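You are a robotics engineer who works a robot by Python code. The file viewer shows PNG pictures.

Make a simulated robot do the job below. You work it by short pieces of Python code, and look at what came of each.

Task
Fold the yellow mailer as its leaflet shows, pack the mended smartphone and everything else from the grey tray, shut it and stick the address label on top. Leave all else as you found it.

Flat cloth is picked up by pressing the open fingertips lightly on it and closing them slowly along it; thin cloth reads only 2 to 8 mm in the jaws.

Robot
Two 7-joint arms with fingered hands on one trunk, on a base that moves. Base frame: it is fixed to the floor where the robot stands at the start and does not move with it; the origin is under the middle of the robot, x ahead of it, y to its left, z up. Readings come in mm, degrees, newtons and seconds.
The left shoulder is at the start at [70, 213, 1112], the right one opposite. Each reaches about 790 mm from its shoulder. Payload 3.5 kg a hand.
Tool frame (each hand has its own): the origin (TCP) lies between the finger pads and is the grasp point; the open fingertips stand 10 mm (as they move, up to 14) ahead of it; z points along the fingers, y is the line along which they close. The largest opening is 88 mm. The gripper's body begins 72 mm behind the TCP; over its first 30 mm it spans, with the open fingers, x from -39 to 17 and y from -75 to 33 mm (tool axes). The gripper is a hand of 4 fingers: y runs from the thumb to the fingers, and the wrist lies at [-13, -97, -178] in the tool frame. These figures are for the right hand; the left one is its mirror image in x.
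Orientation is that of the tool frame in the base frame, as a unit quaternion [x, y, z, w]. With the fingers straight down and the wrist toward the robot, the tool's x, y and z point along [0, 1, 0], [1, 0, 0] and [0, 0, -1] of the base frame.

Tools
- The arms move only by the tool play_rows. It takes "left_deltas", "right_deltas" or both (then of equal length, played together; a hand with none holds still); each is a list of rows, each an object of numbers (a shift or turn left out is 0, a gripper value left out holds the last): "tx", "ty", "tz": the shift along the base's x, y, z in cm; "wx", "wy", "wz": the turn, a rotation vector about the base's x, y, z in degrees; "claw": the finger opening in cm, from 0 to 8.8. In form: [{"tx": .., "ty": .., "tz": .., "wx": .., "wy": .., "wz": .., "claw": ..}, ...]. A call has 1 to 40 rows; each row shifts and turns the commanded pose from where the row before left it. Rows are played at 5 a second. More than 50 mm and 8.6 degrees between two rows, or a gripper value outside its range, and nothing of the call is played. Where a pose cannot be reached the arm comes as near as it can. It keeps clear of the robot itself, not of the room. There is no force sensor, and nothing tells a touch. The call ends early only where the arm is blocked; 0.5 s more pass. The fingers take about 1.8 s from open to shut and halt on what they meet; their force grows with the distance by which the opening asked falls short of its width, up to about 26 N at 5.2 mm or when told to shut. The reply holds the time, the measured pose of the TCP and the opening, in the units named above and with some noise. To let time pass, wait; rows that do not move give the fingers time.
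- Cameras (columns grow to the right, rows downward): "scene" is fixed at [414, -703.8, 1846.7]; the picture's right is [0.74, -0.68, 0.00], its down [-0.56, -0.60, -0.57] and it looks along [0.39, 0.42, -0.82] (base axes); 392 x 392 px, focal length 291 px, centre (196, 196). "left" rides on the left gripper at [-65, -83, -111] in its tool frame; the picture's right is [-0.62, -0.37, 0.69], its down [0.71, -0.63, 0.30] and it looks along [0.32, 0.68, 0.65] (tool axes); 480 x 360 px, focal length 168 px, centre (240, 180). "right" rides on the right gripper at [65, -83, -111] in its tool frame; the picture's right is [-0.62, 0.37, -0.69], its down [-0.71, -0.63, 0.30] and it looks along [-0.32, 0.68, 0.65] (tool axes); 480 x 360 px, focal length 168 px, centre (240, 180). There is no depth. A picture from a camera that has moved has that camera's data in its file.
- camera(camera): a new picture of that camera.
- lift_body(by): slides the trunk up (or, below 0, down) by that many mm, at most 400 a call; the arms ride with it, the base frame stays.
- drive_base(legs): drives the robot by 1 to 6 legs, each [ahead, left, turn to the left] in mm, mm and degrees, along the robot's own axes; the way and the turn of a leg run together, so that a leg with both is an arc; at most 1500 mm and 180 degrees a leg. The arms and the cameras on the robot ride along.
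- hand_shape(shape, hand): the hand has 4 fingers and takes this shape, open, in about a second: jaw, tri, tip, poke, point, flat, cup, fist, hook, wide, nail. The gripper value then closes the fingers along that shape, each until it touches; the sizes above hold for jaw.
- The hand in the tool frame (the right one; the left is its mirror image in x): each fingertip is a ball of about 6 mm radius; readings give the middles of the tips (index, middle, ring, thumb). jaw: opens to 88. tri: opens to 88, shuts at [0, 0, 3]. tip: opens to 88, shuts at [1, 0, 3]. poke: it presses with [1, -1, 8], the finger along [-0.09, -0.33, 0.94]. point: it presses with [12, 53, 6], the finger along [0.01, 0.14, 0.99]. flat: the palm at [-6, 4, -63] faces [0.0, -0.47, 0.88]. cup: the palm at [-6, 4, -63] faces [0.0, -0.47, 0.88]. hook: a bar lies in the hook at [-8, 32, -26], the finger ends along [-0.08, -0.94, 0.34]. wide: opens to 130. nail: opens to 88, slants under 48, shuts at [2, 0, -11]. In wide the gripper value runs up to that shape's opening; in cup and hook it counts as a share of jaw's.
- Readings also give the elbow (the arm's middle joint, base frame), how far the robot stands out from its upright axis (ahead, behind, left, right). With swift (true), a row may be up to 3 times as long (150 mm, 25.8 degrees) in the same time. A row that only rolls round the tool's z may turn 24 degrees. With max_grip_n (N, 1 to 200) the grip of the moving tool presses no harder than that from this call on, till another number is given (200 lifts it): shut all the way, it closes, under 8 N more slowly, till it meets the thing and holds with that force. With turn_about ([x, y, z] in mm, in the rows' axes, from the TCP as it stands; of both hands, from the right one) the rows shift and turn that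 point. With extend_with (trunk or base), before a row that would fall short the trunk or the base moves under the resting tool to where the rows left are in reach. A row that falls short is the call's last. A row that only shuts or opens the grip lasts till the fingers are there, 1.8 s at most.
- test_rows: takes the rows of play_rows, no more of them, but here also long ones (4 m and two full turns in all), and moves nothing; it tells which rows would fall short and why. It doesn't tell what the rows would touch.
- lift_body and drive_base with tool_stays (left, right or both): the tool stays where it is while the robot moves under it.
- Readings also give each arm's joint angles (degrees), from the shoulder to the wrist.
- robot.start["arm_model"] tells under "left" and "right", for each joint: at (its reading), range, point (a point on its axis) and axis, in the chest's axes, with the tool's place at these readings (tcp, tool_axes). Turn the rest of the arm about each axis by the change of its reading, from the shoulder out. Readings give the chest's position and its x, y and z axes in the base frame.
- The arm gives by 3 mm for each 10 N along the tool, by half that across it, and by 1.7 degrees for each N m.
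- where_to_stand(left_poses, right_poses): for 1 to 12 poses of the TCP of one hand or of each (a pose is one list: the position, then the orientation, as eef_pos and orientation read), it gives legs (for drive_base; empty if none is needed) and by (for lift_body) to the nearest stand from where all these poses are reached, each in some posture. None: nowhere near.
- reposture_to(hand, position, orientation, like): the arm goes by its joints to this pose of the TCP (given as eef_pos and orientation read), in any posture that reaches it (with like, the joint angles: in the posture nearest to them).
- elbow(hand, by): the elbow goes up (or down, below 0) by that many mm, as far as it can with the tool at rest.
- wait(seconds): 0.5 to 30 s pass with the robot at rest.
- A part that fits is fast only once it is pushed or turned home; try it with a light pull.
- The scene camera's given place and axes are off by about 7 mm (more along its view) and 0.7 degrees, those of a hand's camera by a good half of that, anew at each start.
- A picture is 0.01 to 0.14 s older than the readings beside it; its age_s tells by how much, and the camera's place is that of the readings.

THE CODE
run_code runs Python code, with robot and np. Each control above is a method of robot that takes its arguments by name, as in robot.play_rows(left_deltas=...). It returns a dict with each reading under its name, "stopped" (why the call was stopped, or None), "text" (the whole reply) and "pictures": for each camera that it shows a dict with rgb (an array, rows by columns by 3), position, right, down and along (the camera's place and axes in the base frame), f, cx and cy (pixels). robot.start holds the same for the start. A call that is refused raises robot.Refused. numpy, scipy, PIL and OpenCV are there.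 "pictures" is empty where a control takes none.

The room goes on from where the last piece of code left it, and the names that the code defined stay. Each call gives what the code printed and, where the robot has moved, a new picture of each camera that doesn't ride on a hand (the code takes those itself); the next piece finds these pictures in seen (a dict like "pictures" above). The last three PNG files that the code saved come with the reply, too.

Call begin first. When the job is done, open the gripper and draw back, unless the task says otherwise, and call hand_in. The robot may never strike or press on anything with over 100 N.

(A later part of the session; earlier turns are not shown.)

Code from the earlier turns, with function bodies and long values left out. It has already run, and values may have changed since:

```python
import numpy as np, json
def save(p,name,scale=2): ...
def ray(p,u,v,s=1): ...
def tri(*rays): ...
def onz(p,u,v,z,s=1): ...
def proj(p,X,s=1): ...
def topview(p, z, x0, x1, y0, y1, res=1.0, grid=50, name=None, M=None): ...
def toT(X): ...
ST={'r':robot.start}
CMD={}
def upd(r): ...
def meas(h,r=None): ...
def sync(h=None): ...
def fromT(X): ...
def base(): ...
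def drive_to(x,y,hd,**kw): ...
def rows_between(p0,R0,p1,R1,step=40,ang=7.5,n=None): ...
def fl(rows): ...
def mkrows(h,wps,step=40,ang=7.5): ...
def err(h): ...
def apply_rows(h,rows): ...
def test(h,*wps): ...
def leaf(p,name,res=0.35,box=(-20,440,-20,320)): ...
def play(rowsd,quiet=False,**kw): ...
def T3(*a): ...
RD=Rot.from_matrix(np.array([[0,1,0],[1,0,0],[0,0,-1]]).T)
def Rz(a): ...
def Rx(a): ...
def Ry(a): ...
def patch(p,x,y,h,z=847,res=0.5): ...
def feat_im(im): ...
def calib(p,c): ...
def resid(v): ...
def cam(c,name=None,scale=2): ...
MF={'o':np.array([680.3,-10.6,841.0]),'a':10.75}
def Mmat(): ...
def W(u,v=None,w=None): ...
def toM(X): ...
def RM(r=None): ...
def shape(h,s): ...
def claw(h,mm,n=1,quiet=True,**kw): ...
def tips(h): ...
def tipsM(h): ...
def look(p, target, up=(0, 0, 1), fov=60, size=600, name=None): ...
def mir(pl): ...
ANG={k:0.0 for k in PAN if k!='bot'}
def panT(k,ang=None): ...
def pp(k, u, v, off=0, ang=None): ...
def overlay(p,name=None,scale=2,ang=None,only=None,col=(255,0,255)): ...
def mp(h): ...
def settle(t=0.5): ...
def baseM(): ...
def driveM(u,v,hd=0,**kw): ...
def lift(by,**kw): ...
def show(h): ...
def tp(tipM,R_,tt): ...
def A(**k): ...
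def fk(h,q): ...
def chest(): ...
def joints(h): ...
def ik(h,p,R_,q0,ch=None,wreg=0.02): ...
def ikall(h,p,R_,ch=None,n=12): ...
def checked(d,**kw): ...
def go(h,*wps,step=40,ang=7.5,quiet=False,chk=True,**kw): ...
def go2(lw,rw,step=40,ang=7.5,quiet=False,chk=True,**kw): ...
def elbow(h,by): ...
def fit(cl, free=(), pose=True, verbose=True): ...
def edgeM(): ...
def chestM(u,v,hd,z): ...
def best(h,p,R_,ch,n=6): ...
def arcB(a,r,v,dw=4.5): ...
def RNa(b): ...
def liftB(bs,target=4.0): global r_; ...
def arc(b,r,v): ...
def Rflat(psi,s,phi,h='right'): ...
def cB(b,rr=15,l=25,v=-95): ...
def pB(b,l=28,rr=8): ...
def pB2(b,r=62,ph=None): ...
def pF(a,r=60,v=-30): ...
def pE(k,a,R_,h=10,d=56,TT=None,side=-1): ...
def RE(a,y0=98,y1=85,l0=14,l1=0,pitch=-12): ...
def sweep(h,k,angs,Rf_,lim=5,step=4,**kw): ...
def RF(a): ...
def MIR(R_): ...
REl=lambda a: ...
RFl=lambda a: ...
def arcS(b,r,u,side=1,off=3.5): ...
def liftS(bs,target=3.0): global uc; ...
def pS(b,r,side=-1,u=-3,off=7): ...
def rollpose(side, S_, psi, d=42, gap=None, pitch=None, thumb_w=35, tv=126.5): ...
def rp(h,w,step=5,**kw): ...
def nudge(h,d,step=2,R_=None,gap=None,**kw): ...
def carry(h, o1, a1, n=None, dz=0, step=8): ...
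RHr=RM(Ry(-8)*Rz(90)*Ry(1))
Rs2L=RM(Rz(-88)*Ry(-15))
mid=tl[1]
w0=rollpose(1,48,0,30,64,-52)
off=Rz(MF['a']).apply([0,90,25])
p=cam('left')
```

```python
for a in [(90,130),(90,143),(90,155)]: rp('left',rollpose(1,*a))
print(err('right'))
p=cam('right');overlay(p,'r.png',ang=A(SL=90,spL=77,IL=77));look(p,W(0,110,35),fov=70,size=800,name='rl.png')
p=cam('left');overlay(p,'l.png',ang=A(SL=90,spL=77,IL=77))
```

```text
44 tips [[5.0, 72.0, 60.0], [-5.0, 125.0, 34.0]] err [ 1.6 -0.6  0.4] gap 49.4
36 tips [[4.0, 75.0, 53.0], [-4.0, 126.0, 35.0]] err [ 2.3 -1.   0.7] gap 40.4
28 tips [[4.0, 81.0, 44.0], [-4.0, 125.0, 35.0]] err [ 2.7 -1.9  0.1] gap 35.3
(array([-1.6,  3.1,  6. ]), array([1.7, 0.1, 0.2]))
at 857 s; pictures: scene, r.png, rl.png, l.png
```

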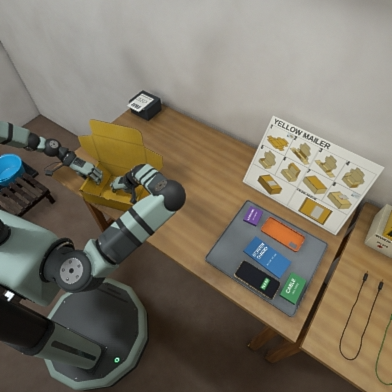

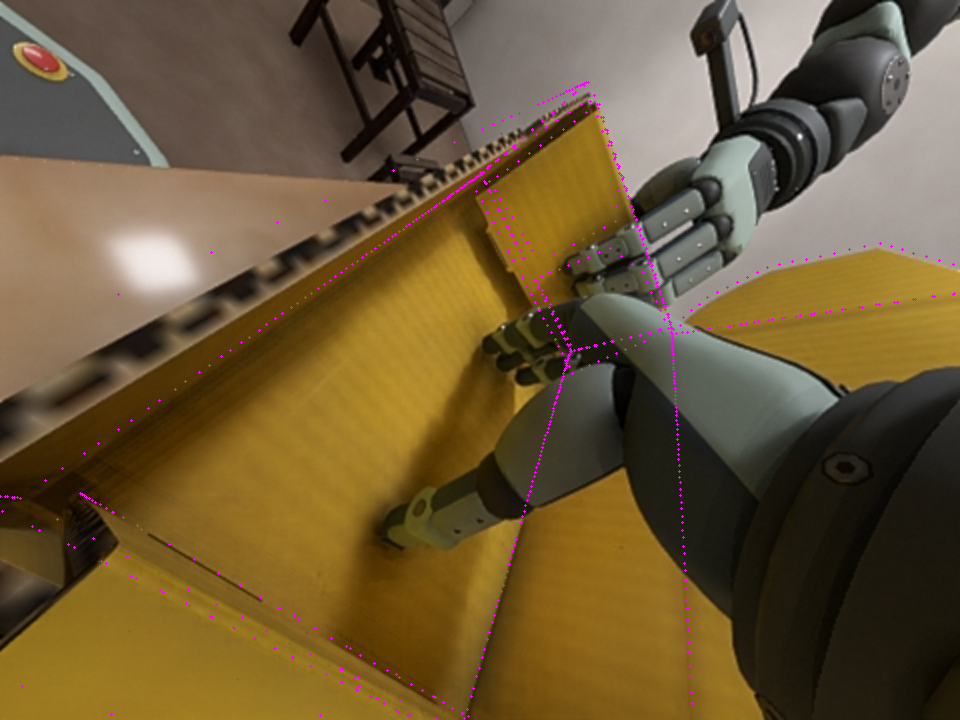

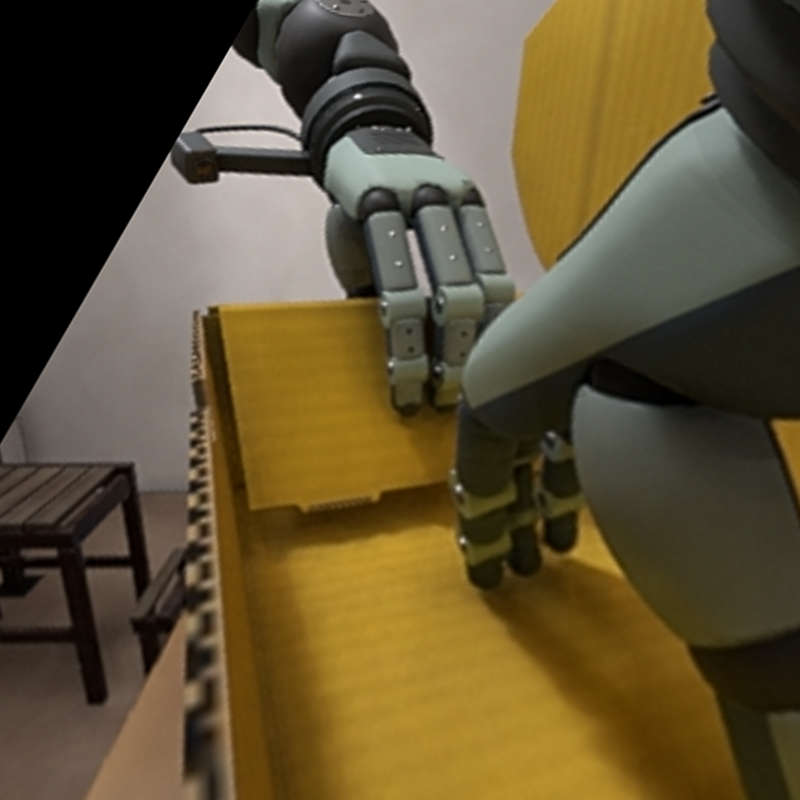

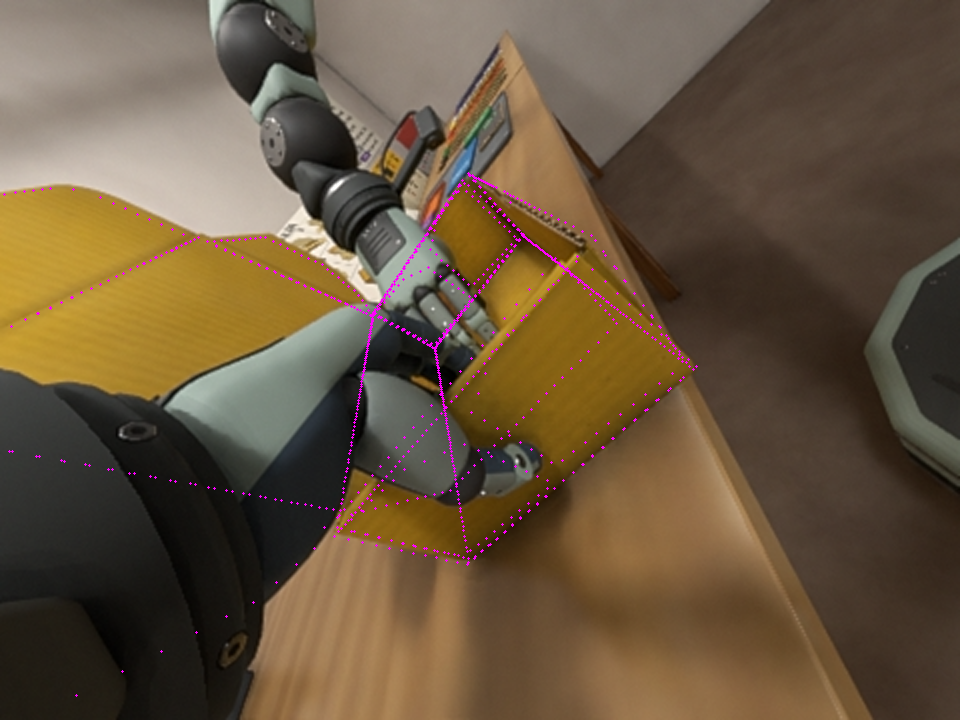

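```python
rp('left',rollpose(1,90,167));w=rollpose(1,90,167);print(toM(w[0]),(Rz(-MF['a'])*w[1]*RD.inv()).as_euler('ZYX',degrees=True))
claw('left',0);settle();show('left');print(ST['r']['left_finger_gap'],err('left'),err('right'))
p=cam('right');look(p,W(0,110,35),fov=70,size=800,name='rl.png')
```

```text
19 tips [[4.0, 95.0, 41.0], [-4.0, 124.0, 36.0]] err [2.4 0.2 0.5] gap 20.4
[ -6.  111.5  39.7] [-90.   -8.2   0. ]
left tcpM [ -3.7 110.6  40.6] cmdM [ -6.  111.5  39.7] tipsM [[-8.8, 95.3, 39.4], [5.6, 94.6, 39.4], [20.0, 94.6, 43.7], [-4.0, 123.8, 36.2]]
18.2 (array([2.5, 0.4, 0.9]), array([0., 0., 0.])) (array([-1.6,  3.1,  6.3]), array([1.7, 0.1, 0.2]))
at 862 s; pictures: scene, rl.png
```

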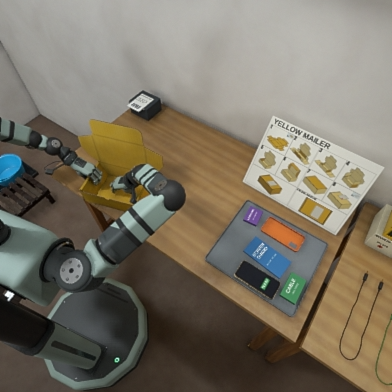

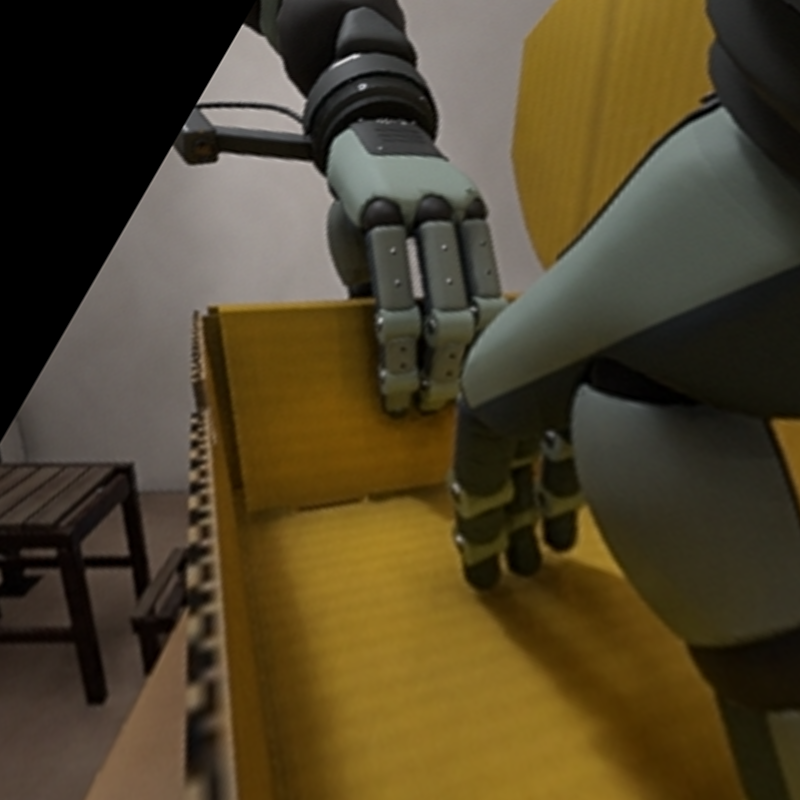

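```python
nudge('left',(0,1,4));nudge('left',(0,1,4))
for pt in (-12,-17,-22):
    nudge('left',(0,0.5,0),R_=RM(Rz(-90)*Ry(pt)),ang=2)
settle();print(ST['r']['left_finger_gap'])
p=cam('right');look(p,W(0,110,35),fov=70,size=800,name='rl.png');p=cam('left');overlay(p,'l.png',ang=A(SL=90,spL=90,IL=90))
```

```text
left tips [[4.0, 97.0, 39.0], [-4.0, 125.0, 36.0]] err [ 1.5 -0.  -3.3] gap 16.2
left tips [[5.0, 97.0, 43.0], [-4.0, 125.0, 40.0]] err [ 1.7 -1.4 -3.5] gap 15.5
left tips [[5.0, 99.0, 45.0], [-4.0, 125.0, 40.0]] err [ 1.2 -1.  -3.6] gap 14.6
left tips [[6.0, 100.0, 45.0], [-4.0, 125.0, 39.0]] err [ 2.  -0.1 -4.8] gap 14.6
left tips [[7.0, 101.0, 45.0], [-3.0, 123.0, 39.0]] err [ 2.8 -0.  -3.9] gap 14.1
14.0
at 871 s; pictures: scene, rl.png, l.png
```

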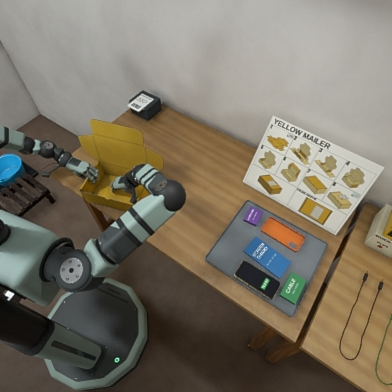

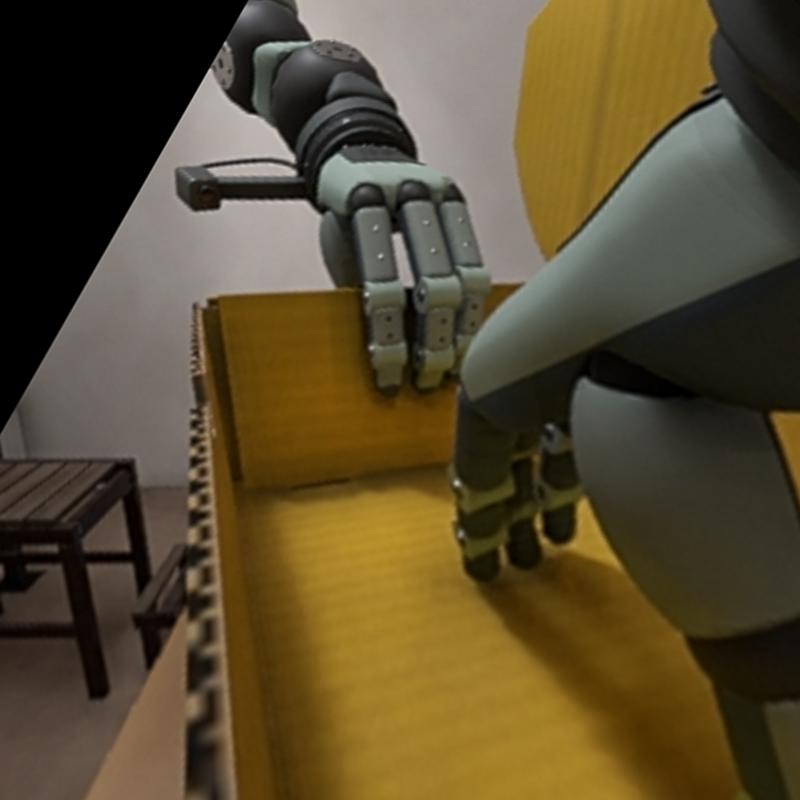

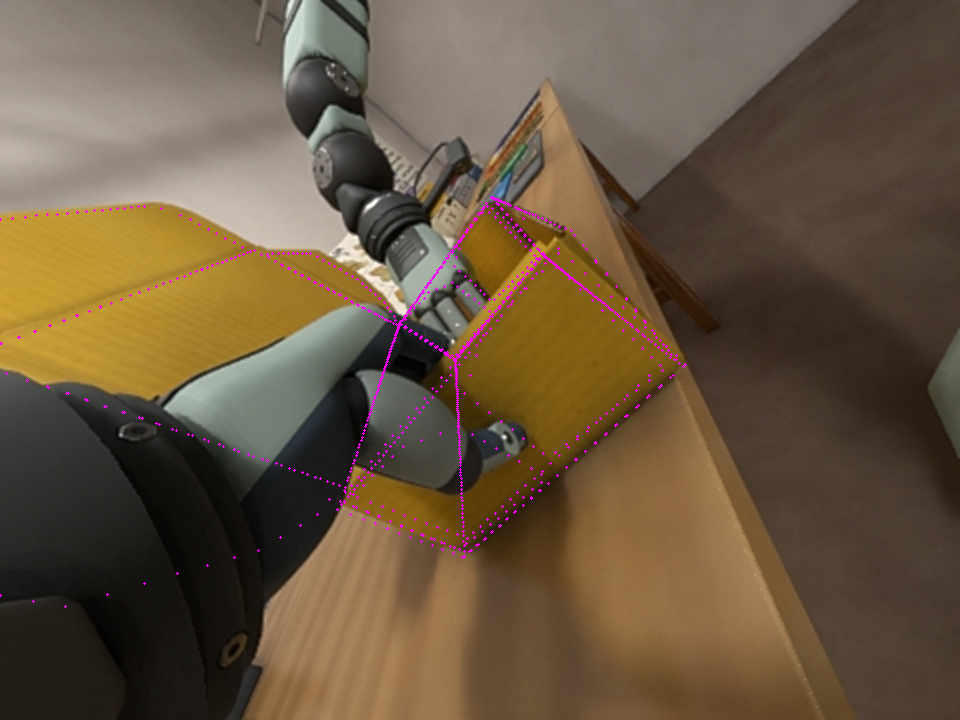

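```python
nudge('left',(0,0,-5));
claw('left',34);settle();show('left')
p=cam('right');look(p,W(0,110,35),fov=70,size=800,name='r0.png')
go('left',(W(-5,110,38),RM(Rz(-90)),44),step=3,ang=4,quiet=True)
go('left',(W(-5,111,24),RM(Rz(-90))),step=4,quiet=True);show('left')
p=cam('right');look(p,W(0,110,35),fov=70,size=800,name='r1.png')
```

```text
left tips [[5.0, 105.0, 44.0], [-4.0, 122.0, 38.0]] err [ 1.6 -0.7  0.3] gap 5.9
left tcpM [ -5.2 113.3  41.7] cmdM [ -6.  115.   42.7] tipsM [[-10.6, 90.9, 47.7], [3.0, 90.5, 47.2], [18.4, 92.1, 50.2], [-5.3, 134.6, 30.2]]
left tcpM [ -5.1 108.8  24. ] cmdM [ -5. 111.  24.] tipsM [[-10.9, 81.0, 21.2], [3.6, 80.5, 19.7], [18.1, 80.6, 23.6], [-4.7, 138.0, 21.0]]
at 882 s; pictures: scene, r0.png, r1.png
```

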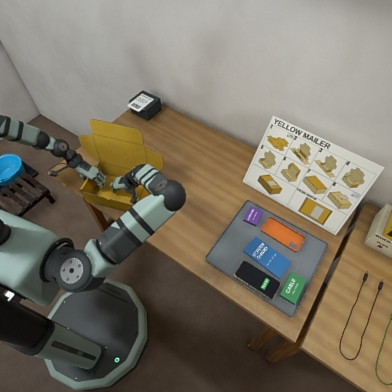

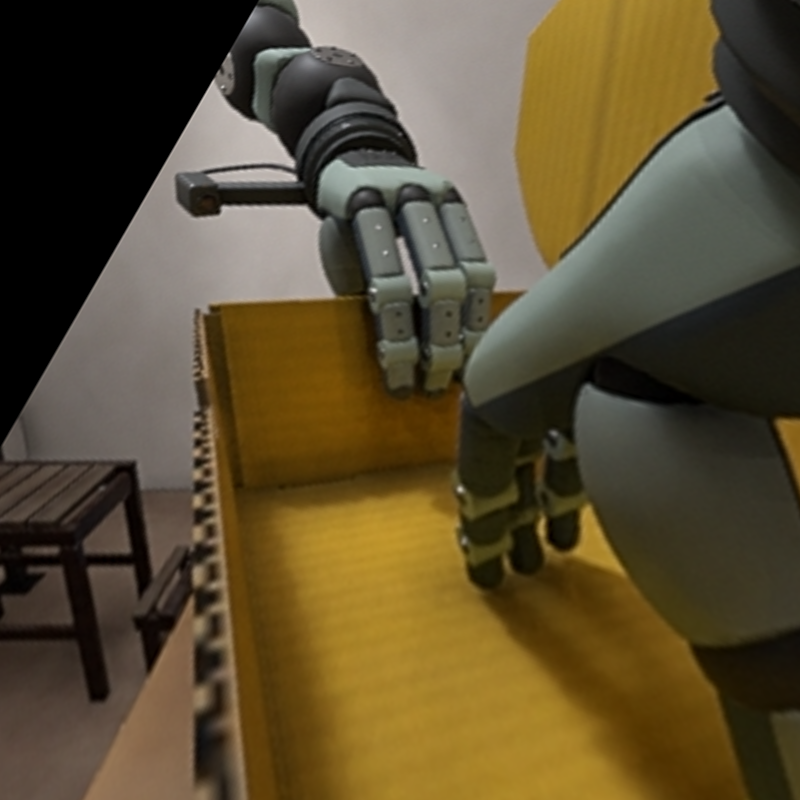

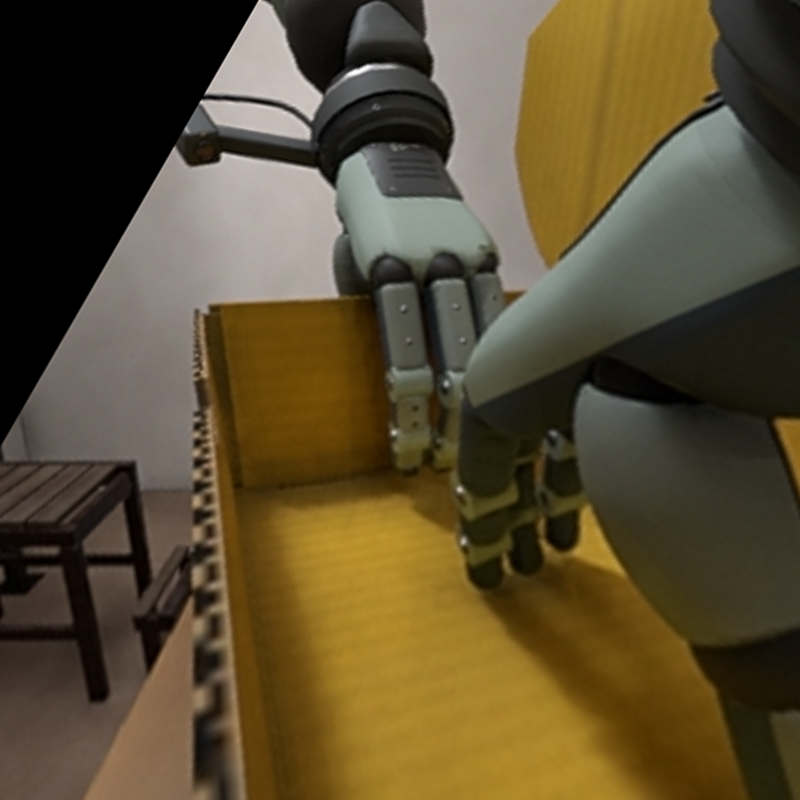

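```python
go('left',(W(-5,115,24),RM(Rz(-90))),step=4,quiet=True)
claw('left',0);settle(1);show('left');print(ST['r']['left_finger_gap'])
claw('left',44);settle()
go('left',(W(-5,114,125),RM(Rz(-90))),step=15,quiet=True)
go('right',(W(-3,-30,20),RHr),step=5,quiet=True)
go('right',(W(-3,-10,60),RHr,40),step=10,quiet=True)
pr=cam('right');look(pr,W(0,110,25),fov=70,size=800,name='r1.png')
pl=cam('left');overlay(pl,'l.png',ang=A(SL=90,spL=90,IL=90))
```

```text
left tcpM [ -4.2 112.9  23.4] cmdM [ -5. 115.  24.] tipsM [[-8.9, 107.2, 20.5], [4.7, 106.0, 20.3], [19.0, 105.6, 22.3], [-4.0, 122.1, 20.5]]
2.9
at 895 s; pictures: scene, r1.png, l.png
```

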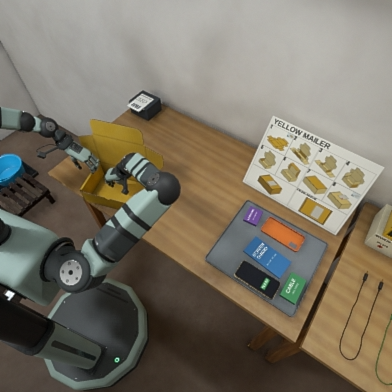

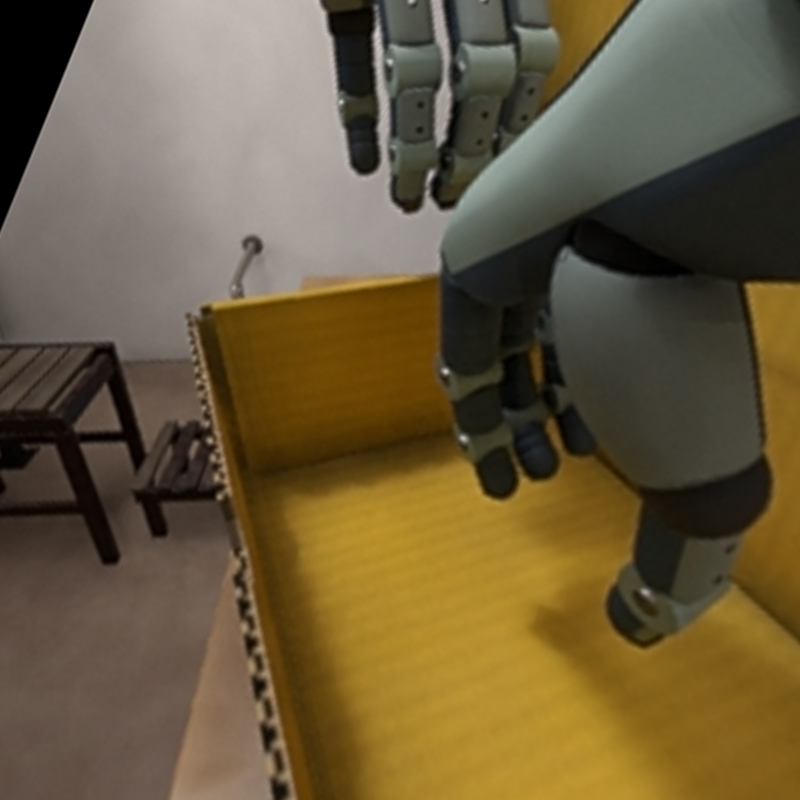

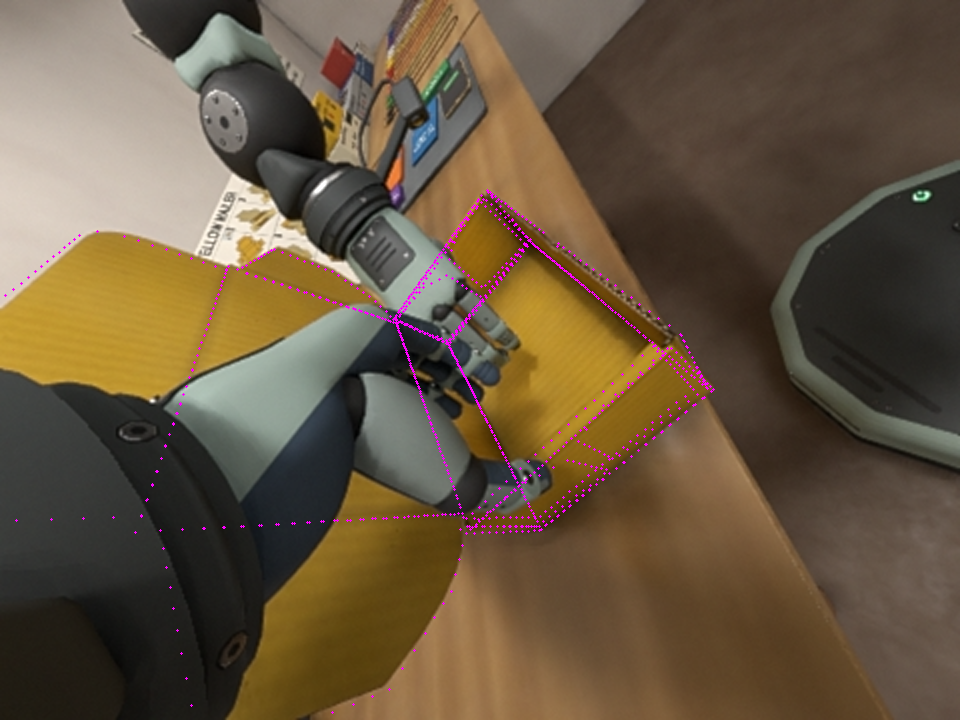

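```python
ANG.update(SL=90,spL=90,IL=90)
go('right',(W(-3,-20,130),RHr),(W(-20,-200,140),RM(Rz(80))),step=30,quiet=True)
RHl=RM(Ry(-8)*Rz(-90)*Ry(10))
go('left',(W(-3,10,125),RHl),(W(-3,5,30),RHl),step=25,quiet=True);settle()
pl=cam('left','l.png');look(pl,W(0,110,0),up=(1,0,0),fov=60,size=800,name='l1.png')
pr=cam('right');overlay(pr,'r.png')
```

```text
at 901 s; pictures: scene, l.png, l1.png, r.png
```

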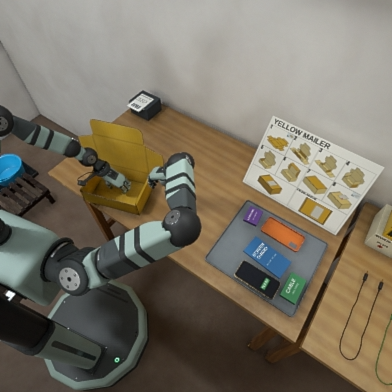

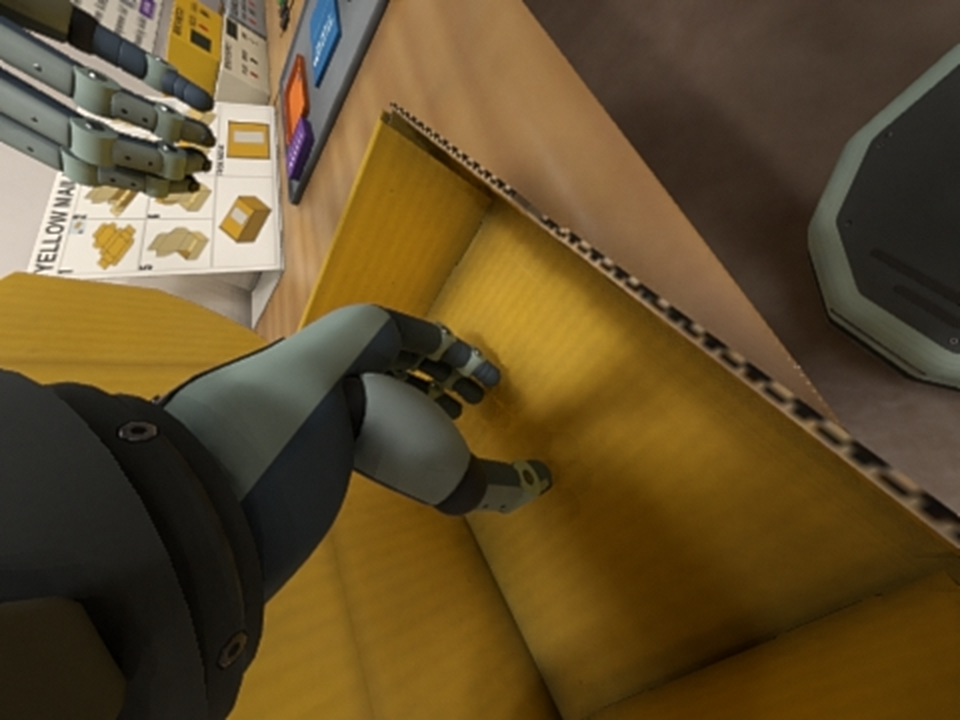

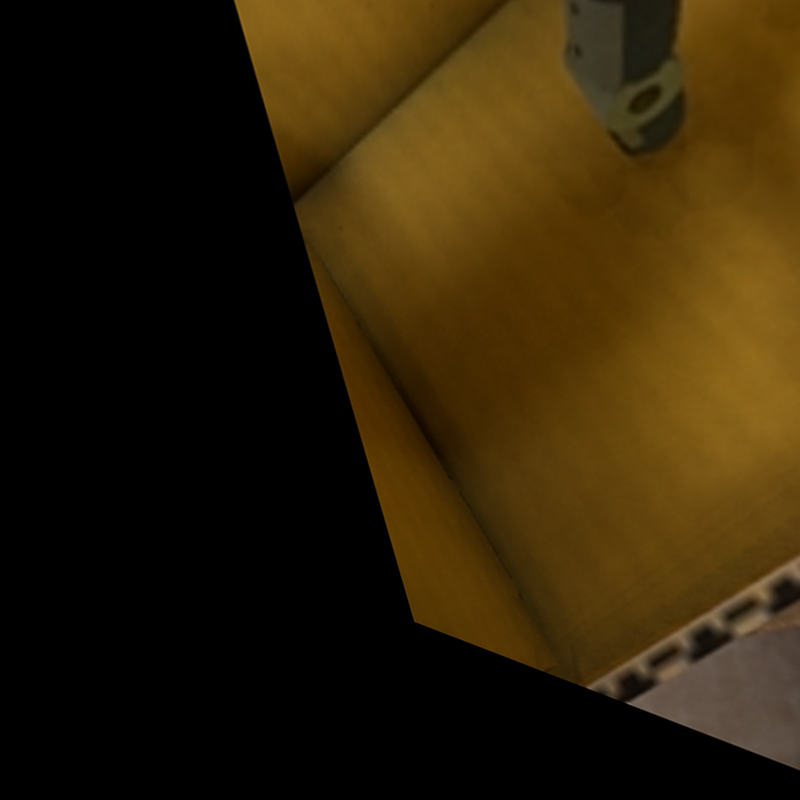

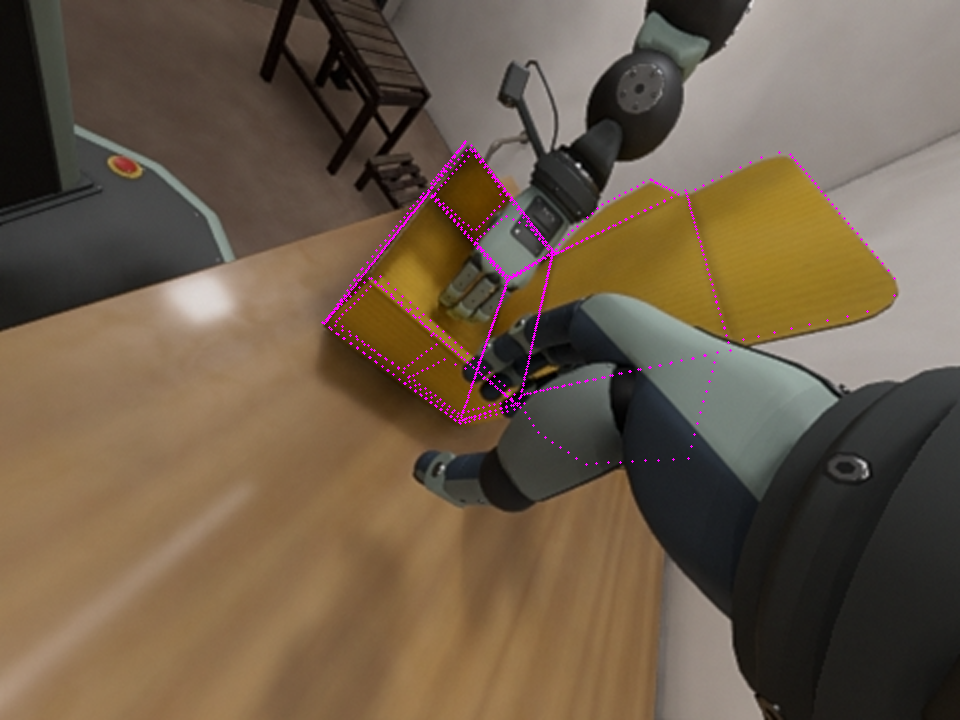

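```python
for px in [(590,715),(760,646),(940,576),(489,206),(462,258),(432,308),(565,718),(470,520)]: print(toM(onz(pl,px[0],px[1],843,2)))
topview(pl,2,-100,100,-140,140,res=0.3,grid=0,name='t.png',M=Mmat())
```

```text
[ 57.7 108.5   2. ]
[-19.9 109.1   2. ]
[-68.7 110.    2. ]
[ -67.2 -112.     2. ]
[ -31.6 -109.     2. ]
[  10.1 -109.6    2. ]
[ 71.6 106.4   2. ]
[70.5 16.9  2. ]
at 901 s; pictures: t.png
```

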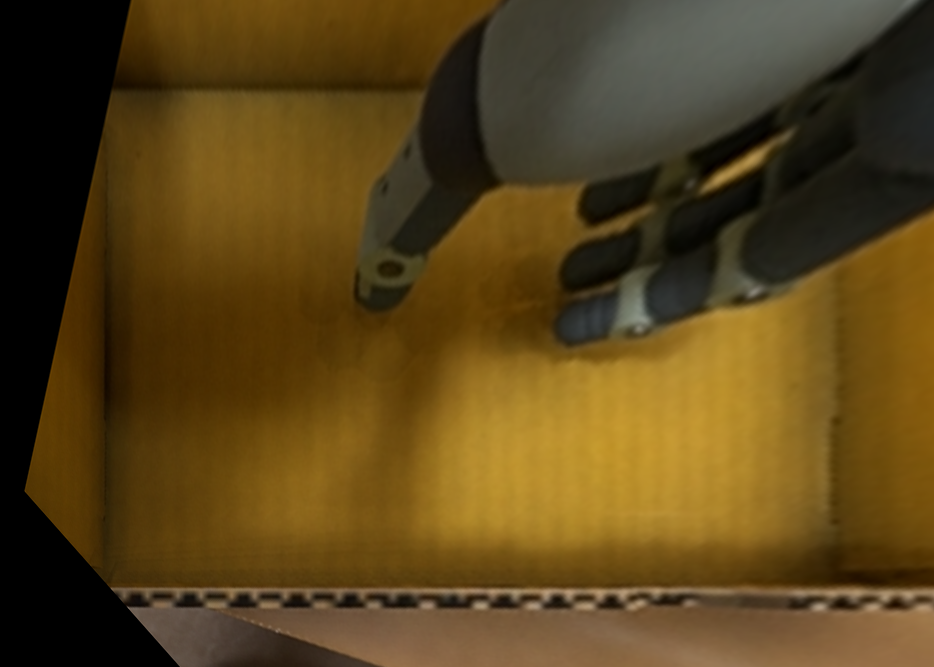

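```python
RqL=RM(Rz(-90));RqR=RM(Rz(90))
go('left',(W(-3,5,125),RHl),step=25,quiet=True)
go2([(W(0,115,125),RqL,44)],[(W(0,-115,125),RqR,44)],quiet=True)
go2([(W(0,116,48),RqL)],[(W(0,-115,48),RqR)],step=15,quiet=True);settle();show('left');show('right')
play({'left':[{'claw':0}],'right':[{'claw':0}]},max_grip_n=12);settle();show('left');show('right')
go2([(W(0,116,66),RqL)],[(W(0,-115,66),RqR)],step=6)
p=cam('left');overlay(p,'l.png')
```

```text
left tcpM [ -1.  113.4  47.7] cmdM [ -0. 116.  48.] tipsM [[-6.2, 85.7, 44.4], [8.6, 85.7, 44.1], [22.1, 85.4, 47.5], [-1.2, 142.5, 46.2]]
right tcpM [  -0.1 -113.2   47.4] cmdM [   0. -115.   48.] tipsM [[-5.0, -85.2, 44.0], [9.2, -84.9, 44.5], [22.9, -85.4, 46.9], [-0.3, -141.7, 45.6]]
left at [595.1 120.5 888.3] err [ 2.8 -2.9 -0.7] [-0.2  0.2 -0.1] gap 5.2 t 908.2
right at [710.  -73.  888.4] err [-1.1  1.7 -0.6] [0.2 0.1 0. ] gap 4.0 t 908.2
left tcpM [  1.  112.1  47.3] cmdM [ -0. 116.  48.] tipsM [[-4.9, 108.0, 44.5], [10.6, 106.4, 44.8], [23.6, 106.4, 47.3], [-0.6, 124.2, 45.4]]
right tcpM [   0.1 -112.8   47.3] cmdM [   0. -115.   48.] tipsM [[-6.3, -107.2, 44.1], [8.9, -107.9, 43.6], [22.3, -106.8, 48.0], [-0.8, -124.6, 45.6]]
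left at [593.8 122.9 907. ] err [ 1.5 -0.5  0. ] [-0.2  0.2 -0.1] gap 4.6 t 909.9
right at [711.7 -73.2 905.6] err [ 0.6  1.5 -1.4] [0.2 0.1 0.3] gap 3.3 t 909.9
at 910 s; pictures: scene, l.png
```

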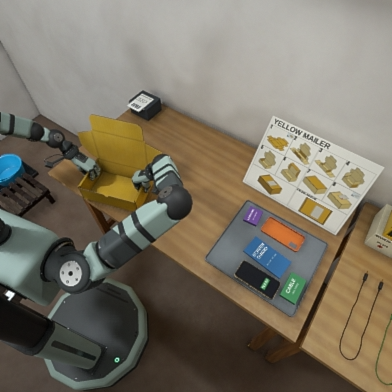

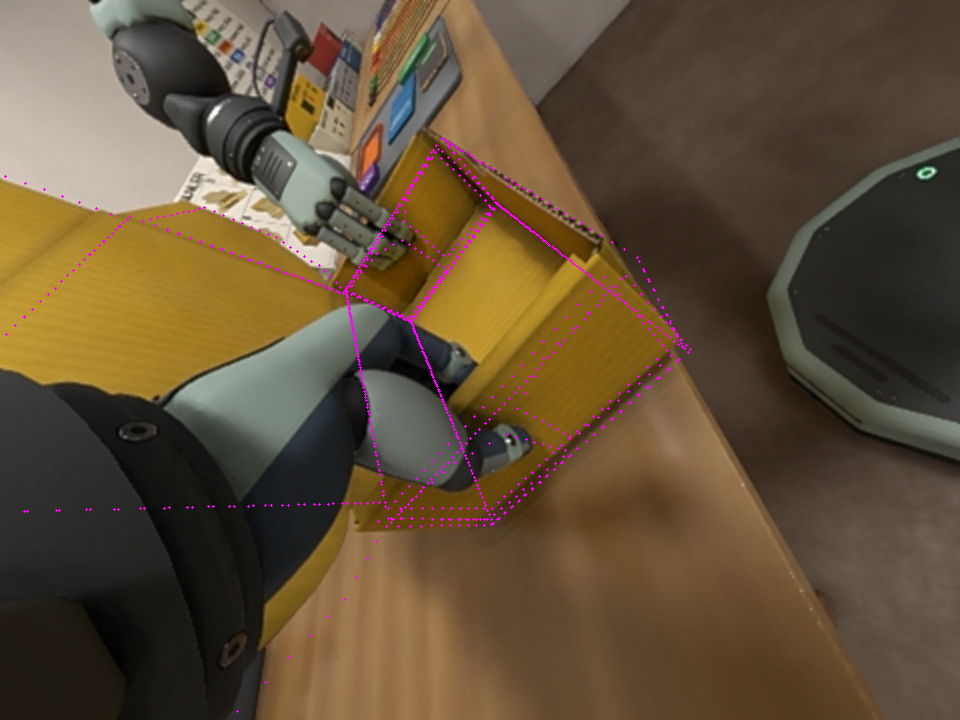

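```python
b0=base();rel=Rz(-b0[2]).apply(MF['o']-[b0[0],b0[1],0]);rela=MF['a']-b0[2]
hd=12.4-rela;t=fromT([680,-340,0]);bt=np.array(t)-Rz(hd).apply([rel[0],rel[1],0]);print(hd,bt,toT(bt))
cl={h:(toM(CMD[h][0]),Rz(-MF['a'])*CMD[h][1]) for h in ('left','right')}
drive_to(bt[0],bt[1],hd);settle()
b1=base();MF['a']=b1[2]+rela;o=Rz(b1[2]).apply([rel[0],rel[1],0])+[b1[0],b1[1],841];MF['o']=o
for h in cl: CMD[h]=(W(cl[h][0]),Rz(MF['a'])*cl[h][1]);print(err(h))
show('left');show('right');print(MF,toT(o))
p=cam('left');overlay(p,'l.png')
```

```text
6.358923776206696 [ 275.9 -214.     0. ] [ 223.6 -268.2    0. ]
base [ 273.7 -211.1    6.8] None
(array([ 3.2, -3.1, -1.2]), array([-0.1,  0.2, -0.1]))
(array([ 4.5,  0.3, -1.4]), array([0.3, 0. , 0.4]))
left tcpM [  2.4 112.3  64.8] cmdM [ -0. 116.  66.] tipsM [[-3.1, 106.0, 61.7], [11.3, 105.9, 60.9], [25.0, 106.6, 64.8], [1.3, 123.3, 62.9]]
right tcpM [   4.4 -115.7   64.6] cmdM [   0. -115.   66.] tipsM [[-0.8, -110.3, 62.2], [13.0, -110.9, 60.9], [27.6, -109.2, 64.3], [4.6, -127.7, 62.4]]
{'o': array([ 734.8, -179.7,  841. ]), 'a': np.float64(12.841076223793305)} [ 679.  -333.3  841. ]
at 913 s; pictures: scene, l.png
```

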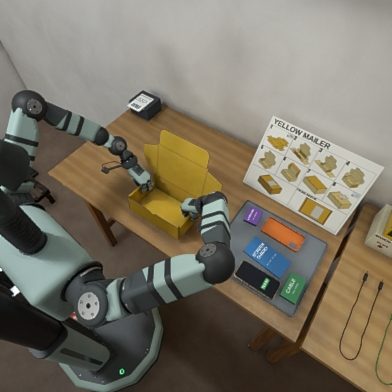

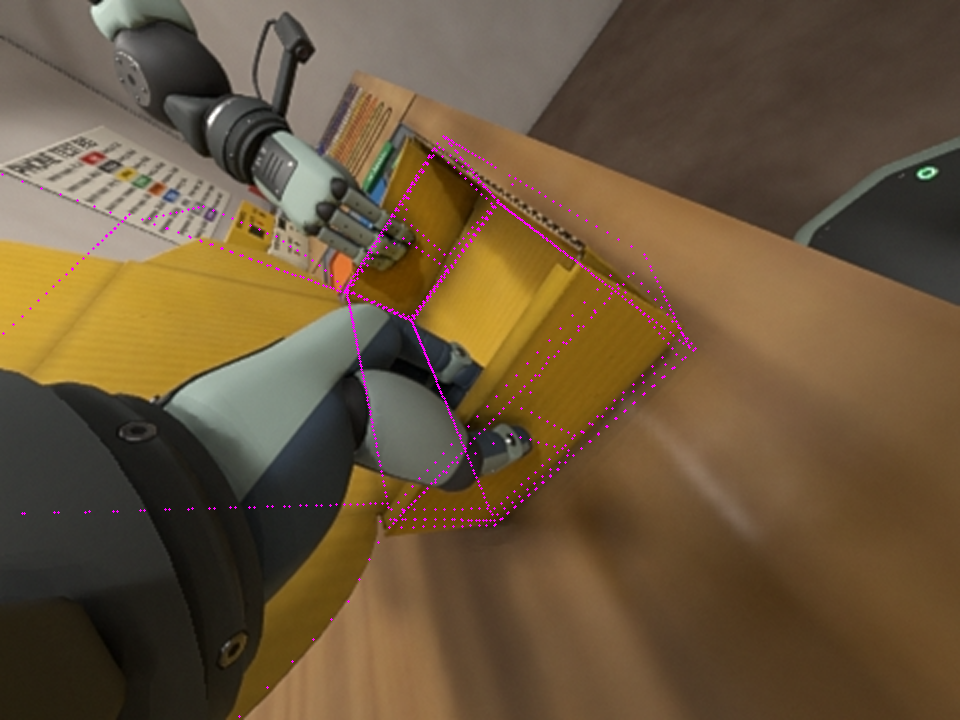

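```python
RqL=RM(Rz(-90));RqR=RM(Rz(90))
go2([(W(-2,116,47),RqL)],[(W(-2,-115,47),RqR)],step=4)
play({'left':[{'claw':4.4}],'right':[{'claw':4.4}]},max_grip_n=200);settle()
go2([(W(-2,116,125),RqL),(W(-40,220,150),RM(Rz(-75)))],[(W(-2,-115,125),RqR),(W(-40,-200,150),RM(Rz(75)))],step=25,quiet=True)
pl=cam('left');overlay(pl,'l.png');pr=cam('right');overlay(pr,'r.png')
```

```text
left at [710.2 -71.4 893.6] err [ 3.2 -4.3  5.6] [-0.1 -0.2 -0.2] gap 4.6 t 914.2
right at [ 761.7 -289.3  892.5] err [3.3 3.  4.5] [ 0.6 -0.6  0.3] gap 3.4 t 914.2
left at [709.  -71.2 887.1] err [ 2.  -4.1 -0.9] [0.1 0.2 0.3] gap 44.0 t 916.6
right at [ 761.1 -290.6  884.9] err [ 2.7  1.7 -3.1] [ 0.4 -0.1  0. ] gap 43.5 t 916.6
at 920 s; pictures: scene, l.png, r.png
```

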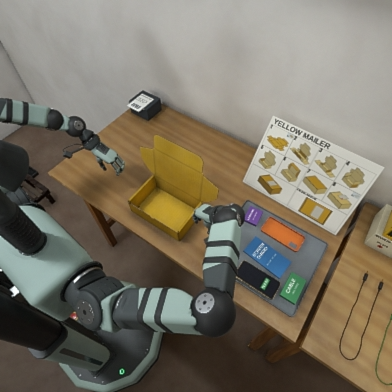

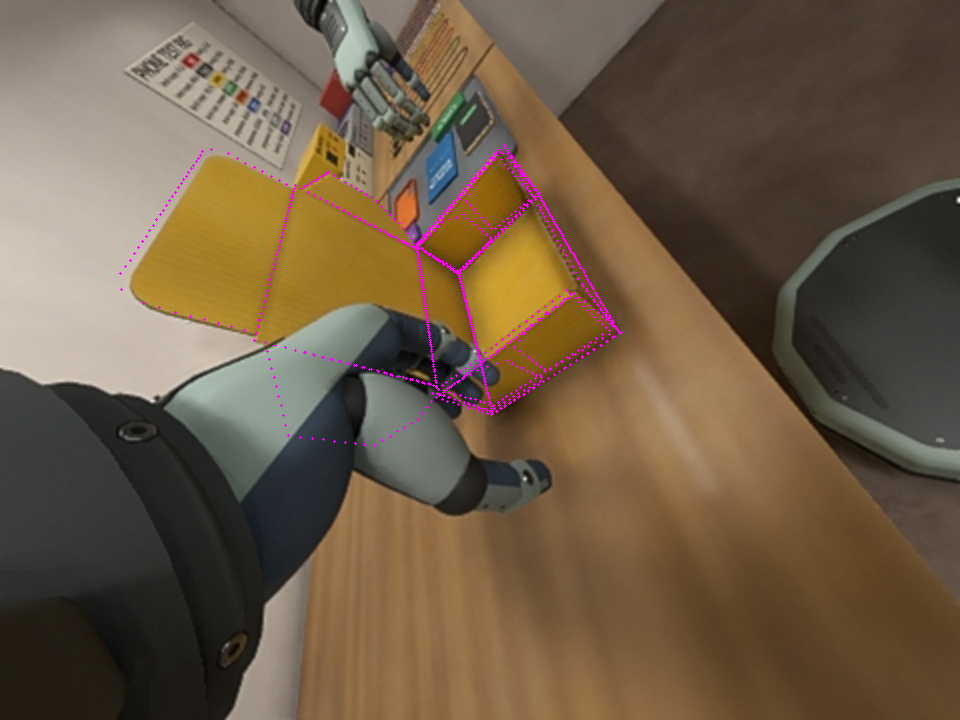

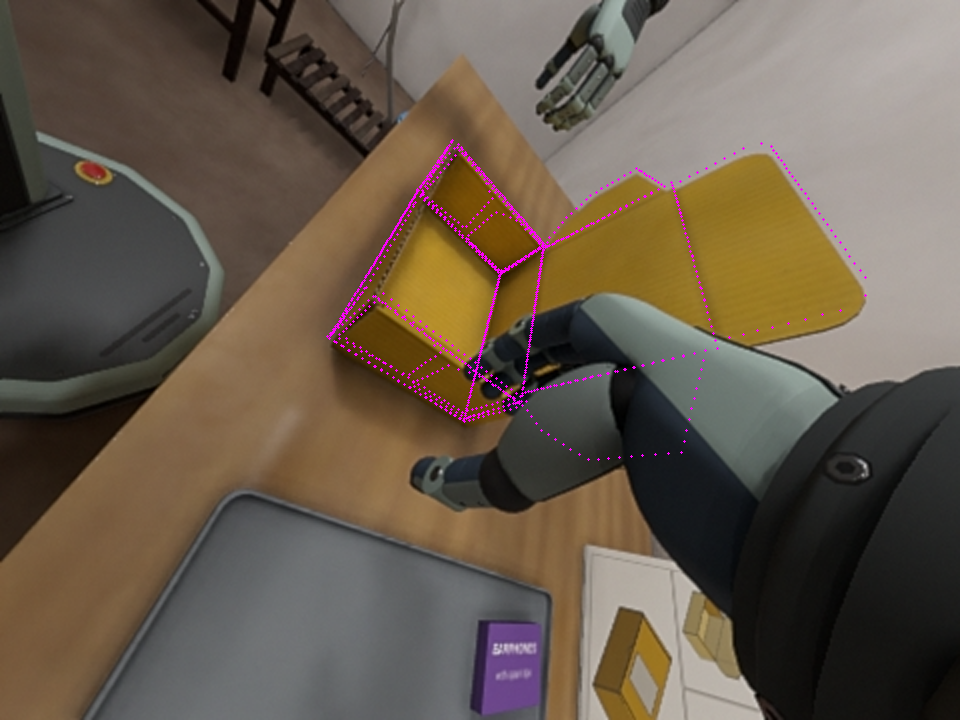

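```python
fit([(pl,614,331,2,'SL',-77.5,119),(pl,492,412,2,'SL',78,119),(pl,436,391,2,'SL',78,196),(pl,501,150,2,'F',-153,-116.5),(pr,333,343,2,'SR',-77.5,-119),(pr,466,422,2,'SR',78,-119),(pr,455,148,2,'F',-153,116.5),(pr,541,247,2,'B',154,116.5),(pr,641,175,2,'wL',273,175),(pl,327,174,2,'wR',273,-175)],free=['F','lid'])
go('left',(W(-110,250,170),RM(Rz(-60))),quiet=True)
driveM(-444,-150,0,tool_stays='left');show('left');show('right')
for nm,q in dict(phone=(797,-597),guard=(886,-572),cable=(860,-706),ear=(975,-426),case=(1008,-548)).items(): print(nm,toM(np.array([*q,850])))
```

```text
MF {'o': array([ 738.2, -182.9,  841. ]), 'a': np.float64(13.068744766464894)} {'F': 86.5, 'lid': -8.1} res px [ 1.4 -0.3 -1.1  0.2 -0.7  2.2 -1.  -0.5 -2.2 -0.   0.   1.9  0.5 -0.9  1.8  0.4 -1.2 -0.4 -0.3  0.8]
base [ 311.8 -338.7   13.1] None
baseM (array([-450.5,  -55.2]), np.float64(0.03125523353510573))
left tcpM [-108.8  248.7  169.2] cmdM [-108.8  248.7  169.2] tipsM [[-99.4, 222.3, 166.2], [-86.9, 229.6, 166.1], [-74.5, 235.0, 168.5], [-123.3, 274.1, 166.7]]
right tcpM [  -2.5 -277.3  148.8] cmdM [  -2.5 -277.3  148.8] tipsM [[-3.3, -248.9, 144.6], [10.9, -251.6, 145.2], [24.4, -252.7, 148.8], [-7.0, -306.0, 145.6]]
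phone [ -36.3 -416.7    9. ]
guard [  56.  -412.5    9. ]
cable [   0.4 -537.1    9. ]
ear [ 175.7 -290.4    9. ]
case [ 180.3 -416.7    9. ]
at 926 s; pictures: scene
```

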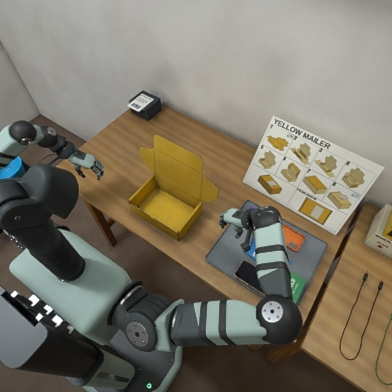

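```python
TV=[]
go('right',(W(-40,-500,130),RM(Ry(20)),88),quiet=True);settle()
TV.append(cam('right','a.png'));topview(TV[-1],9,-130,280,-640,-200,res=0.5,grid=50,name='ta.png',M=Mmat())
go('right',(W(40,-380,140),RM(Ry(20))),quiet=True);settle()
TV.append(cam('right'));topview(TV[-1],9,-130,280,-640,-200,res=0.5,grid=50,name='tb.png',M=Mmat())
```

```text
at 931 s; pictures: scene, a.png, ta.png, tb.png
```

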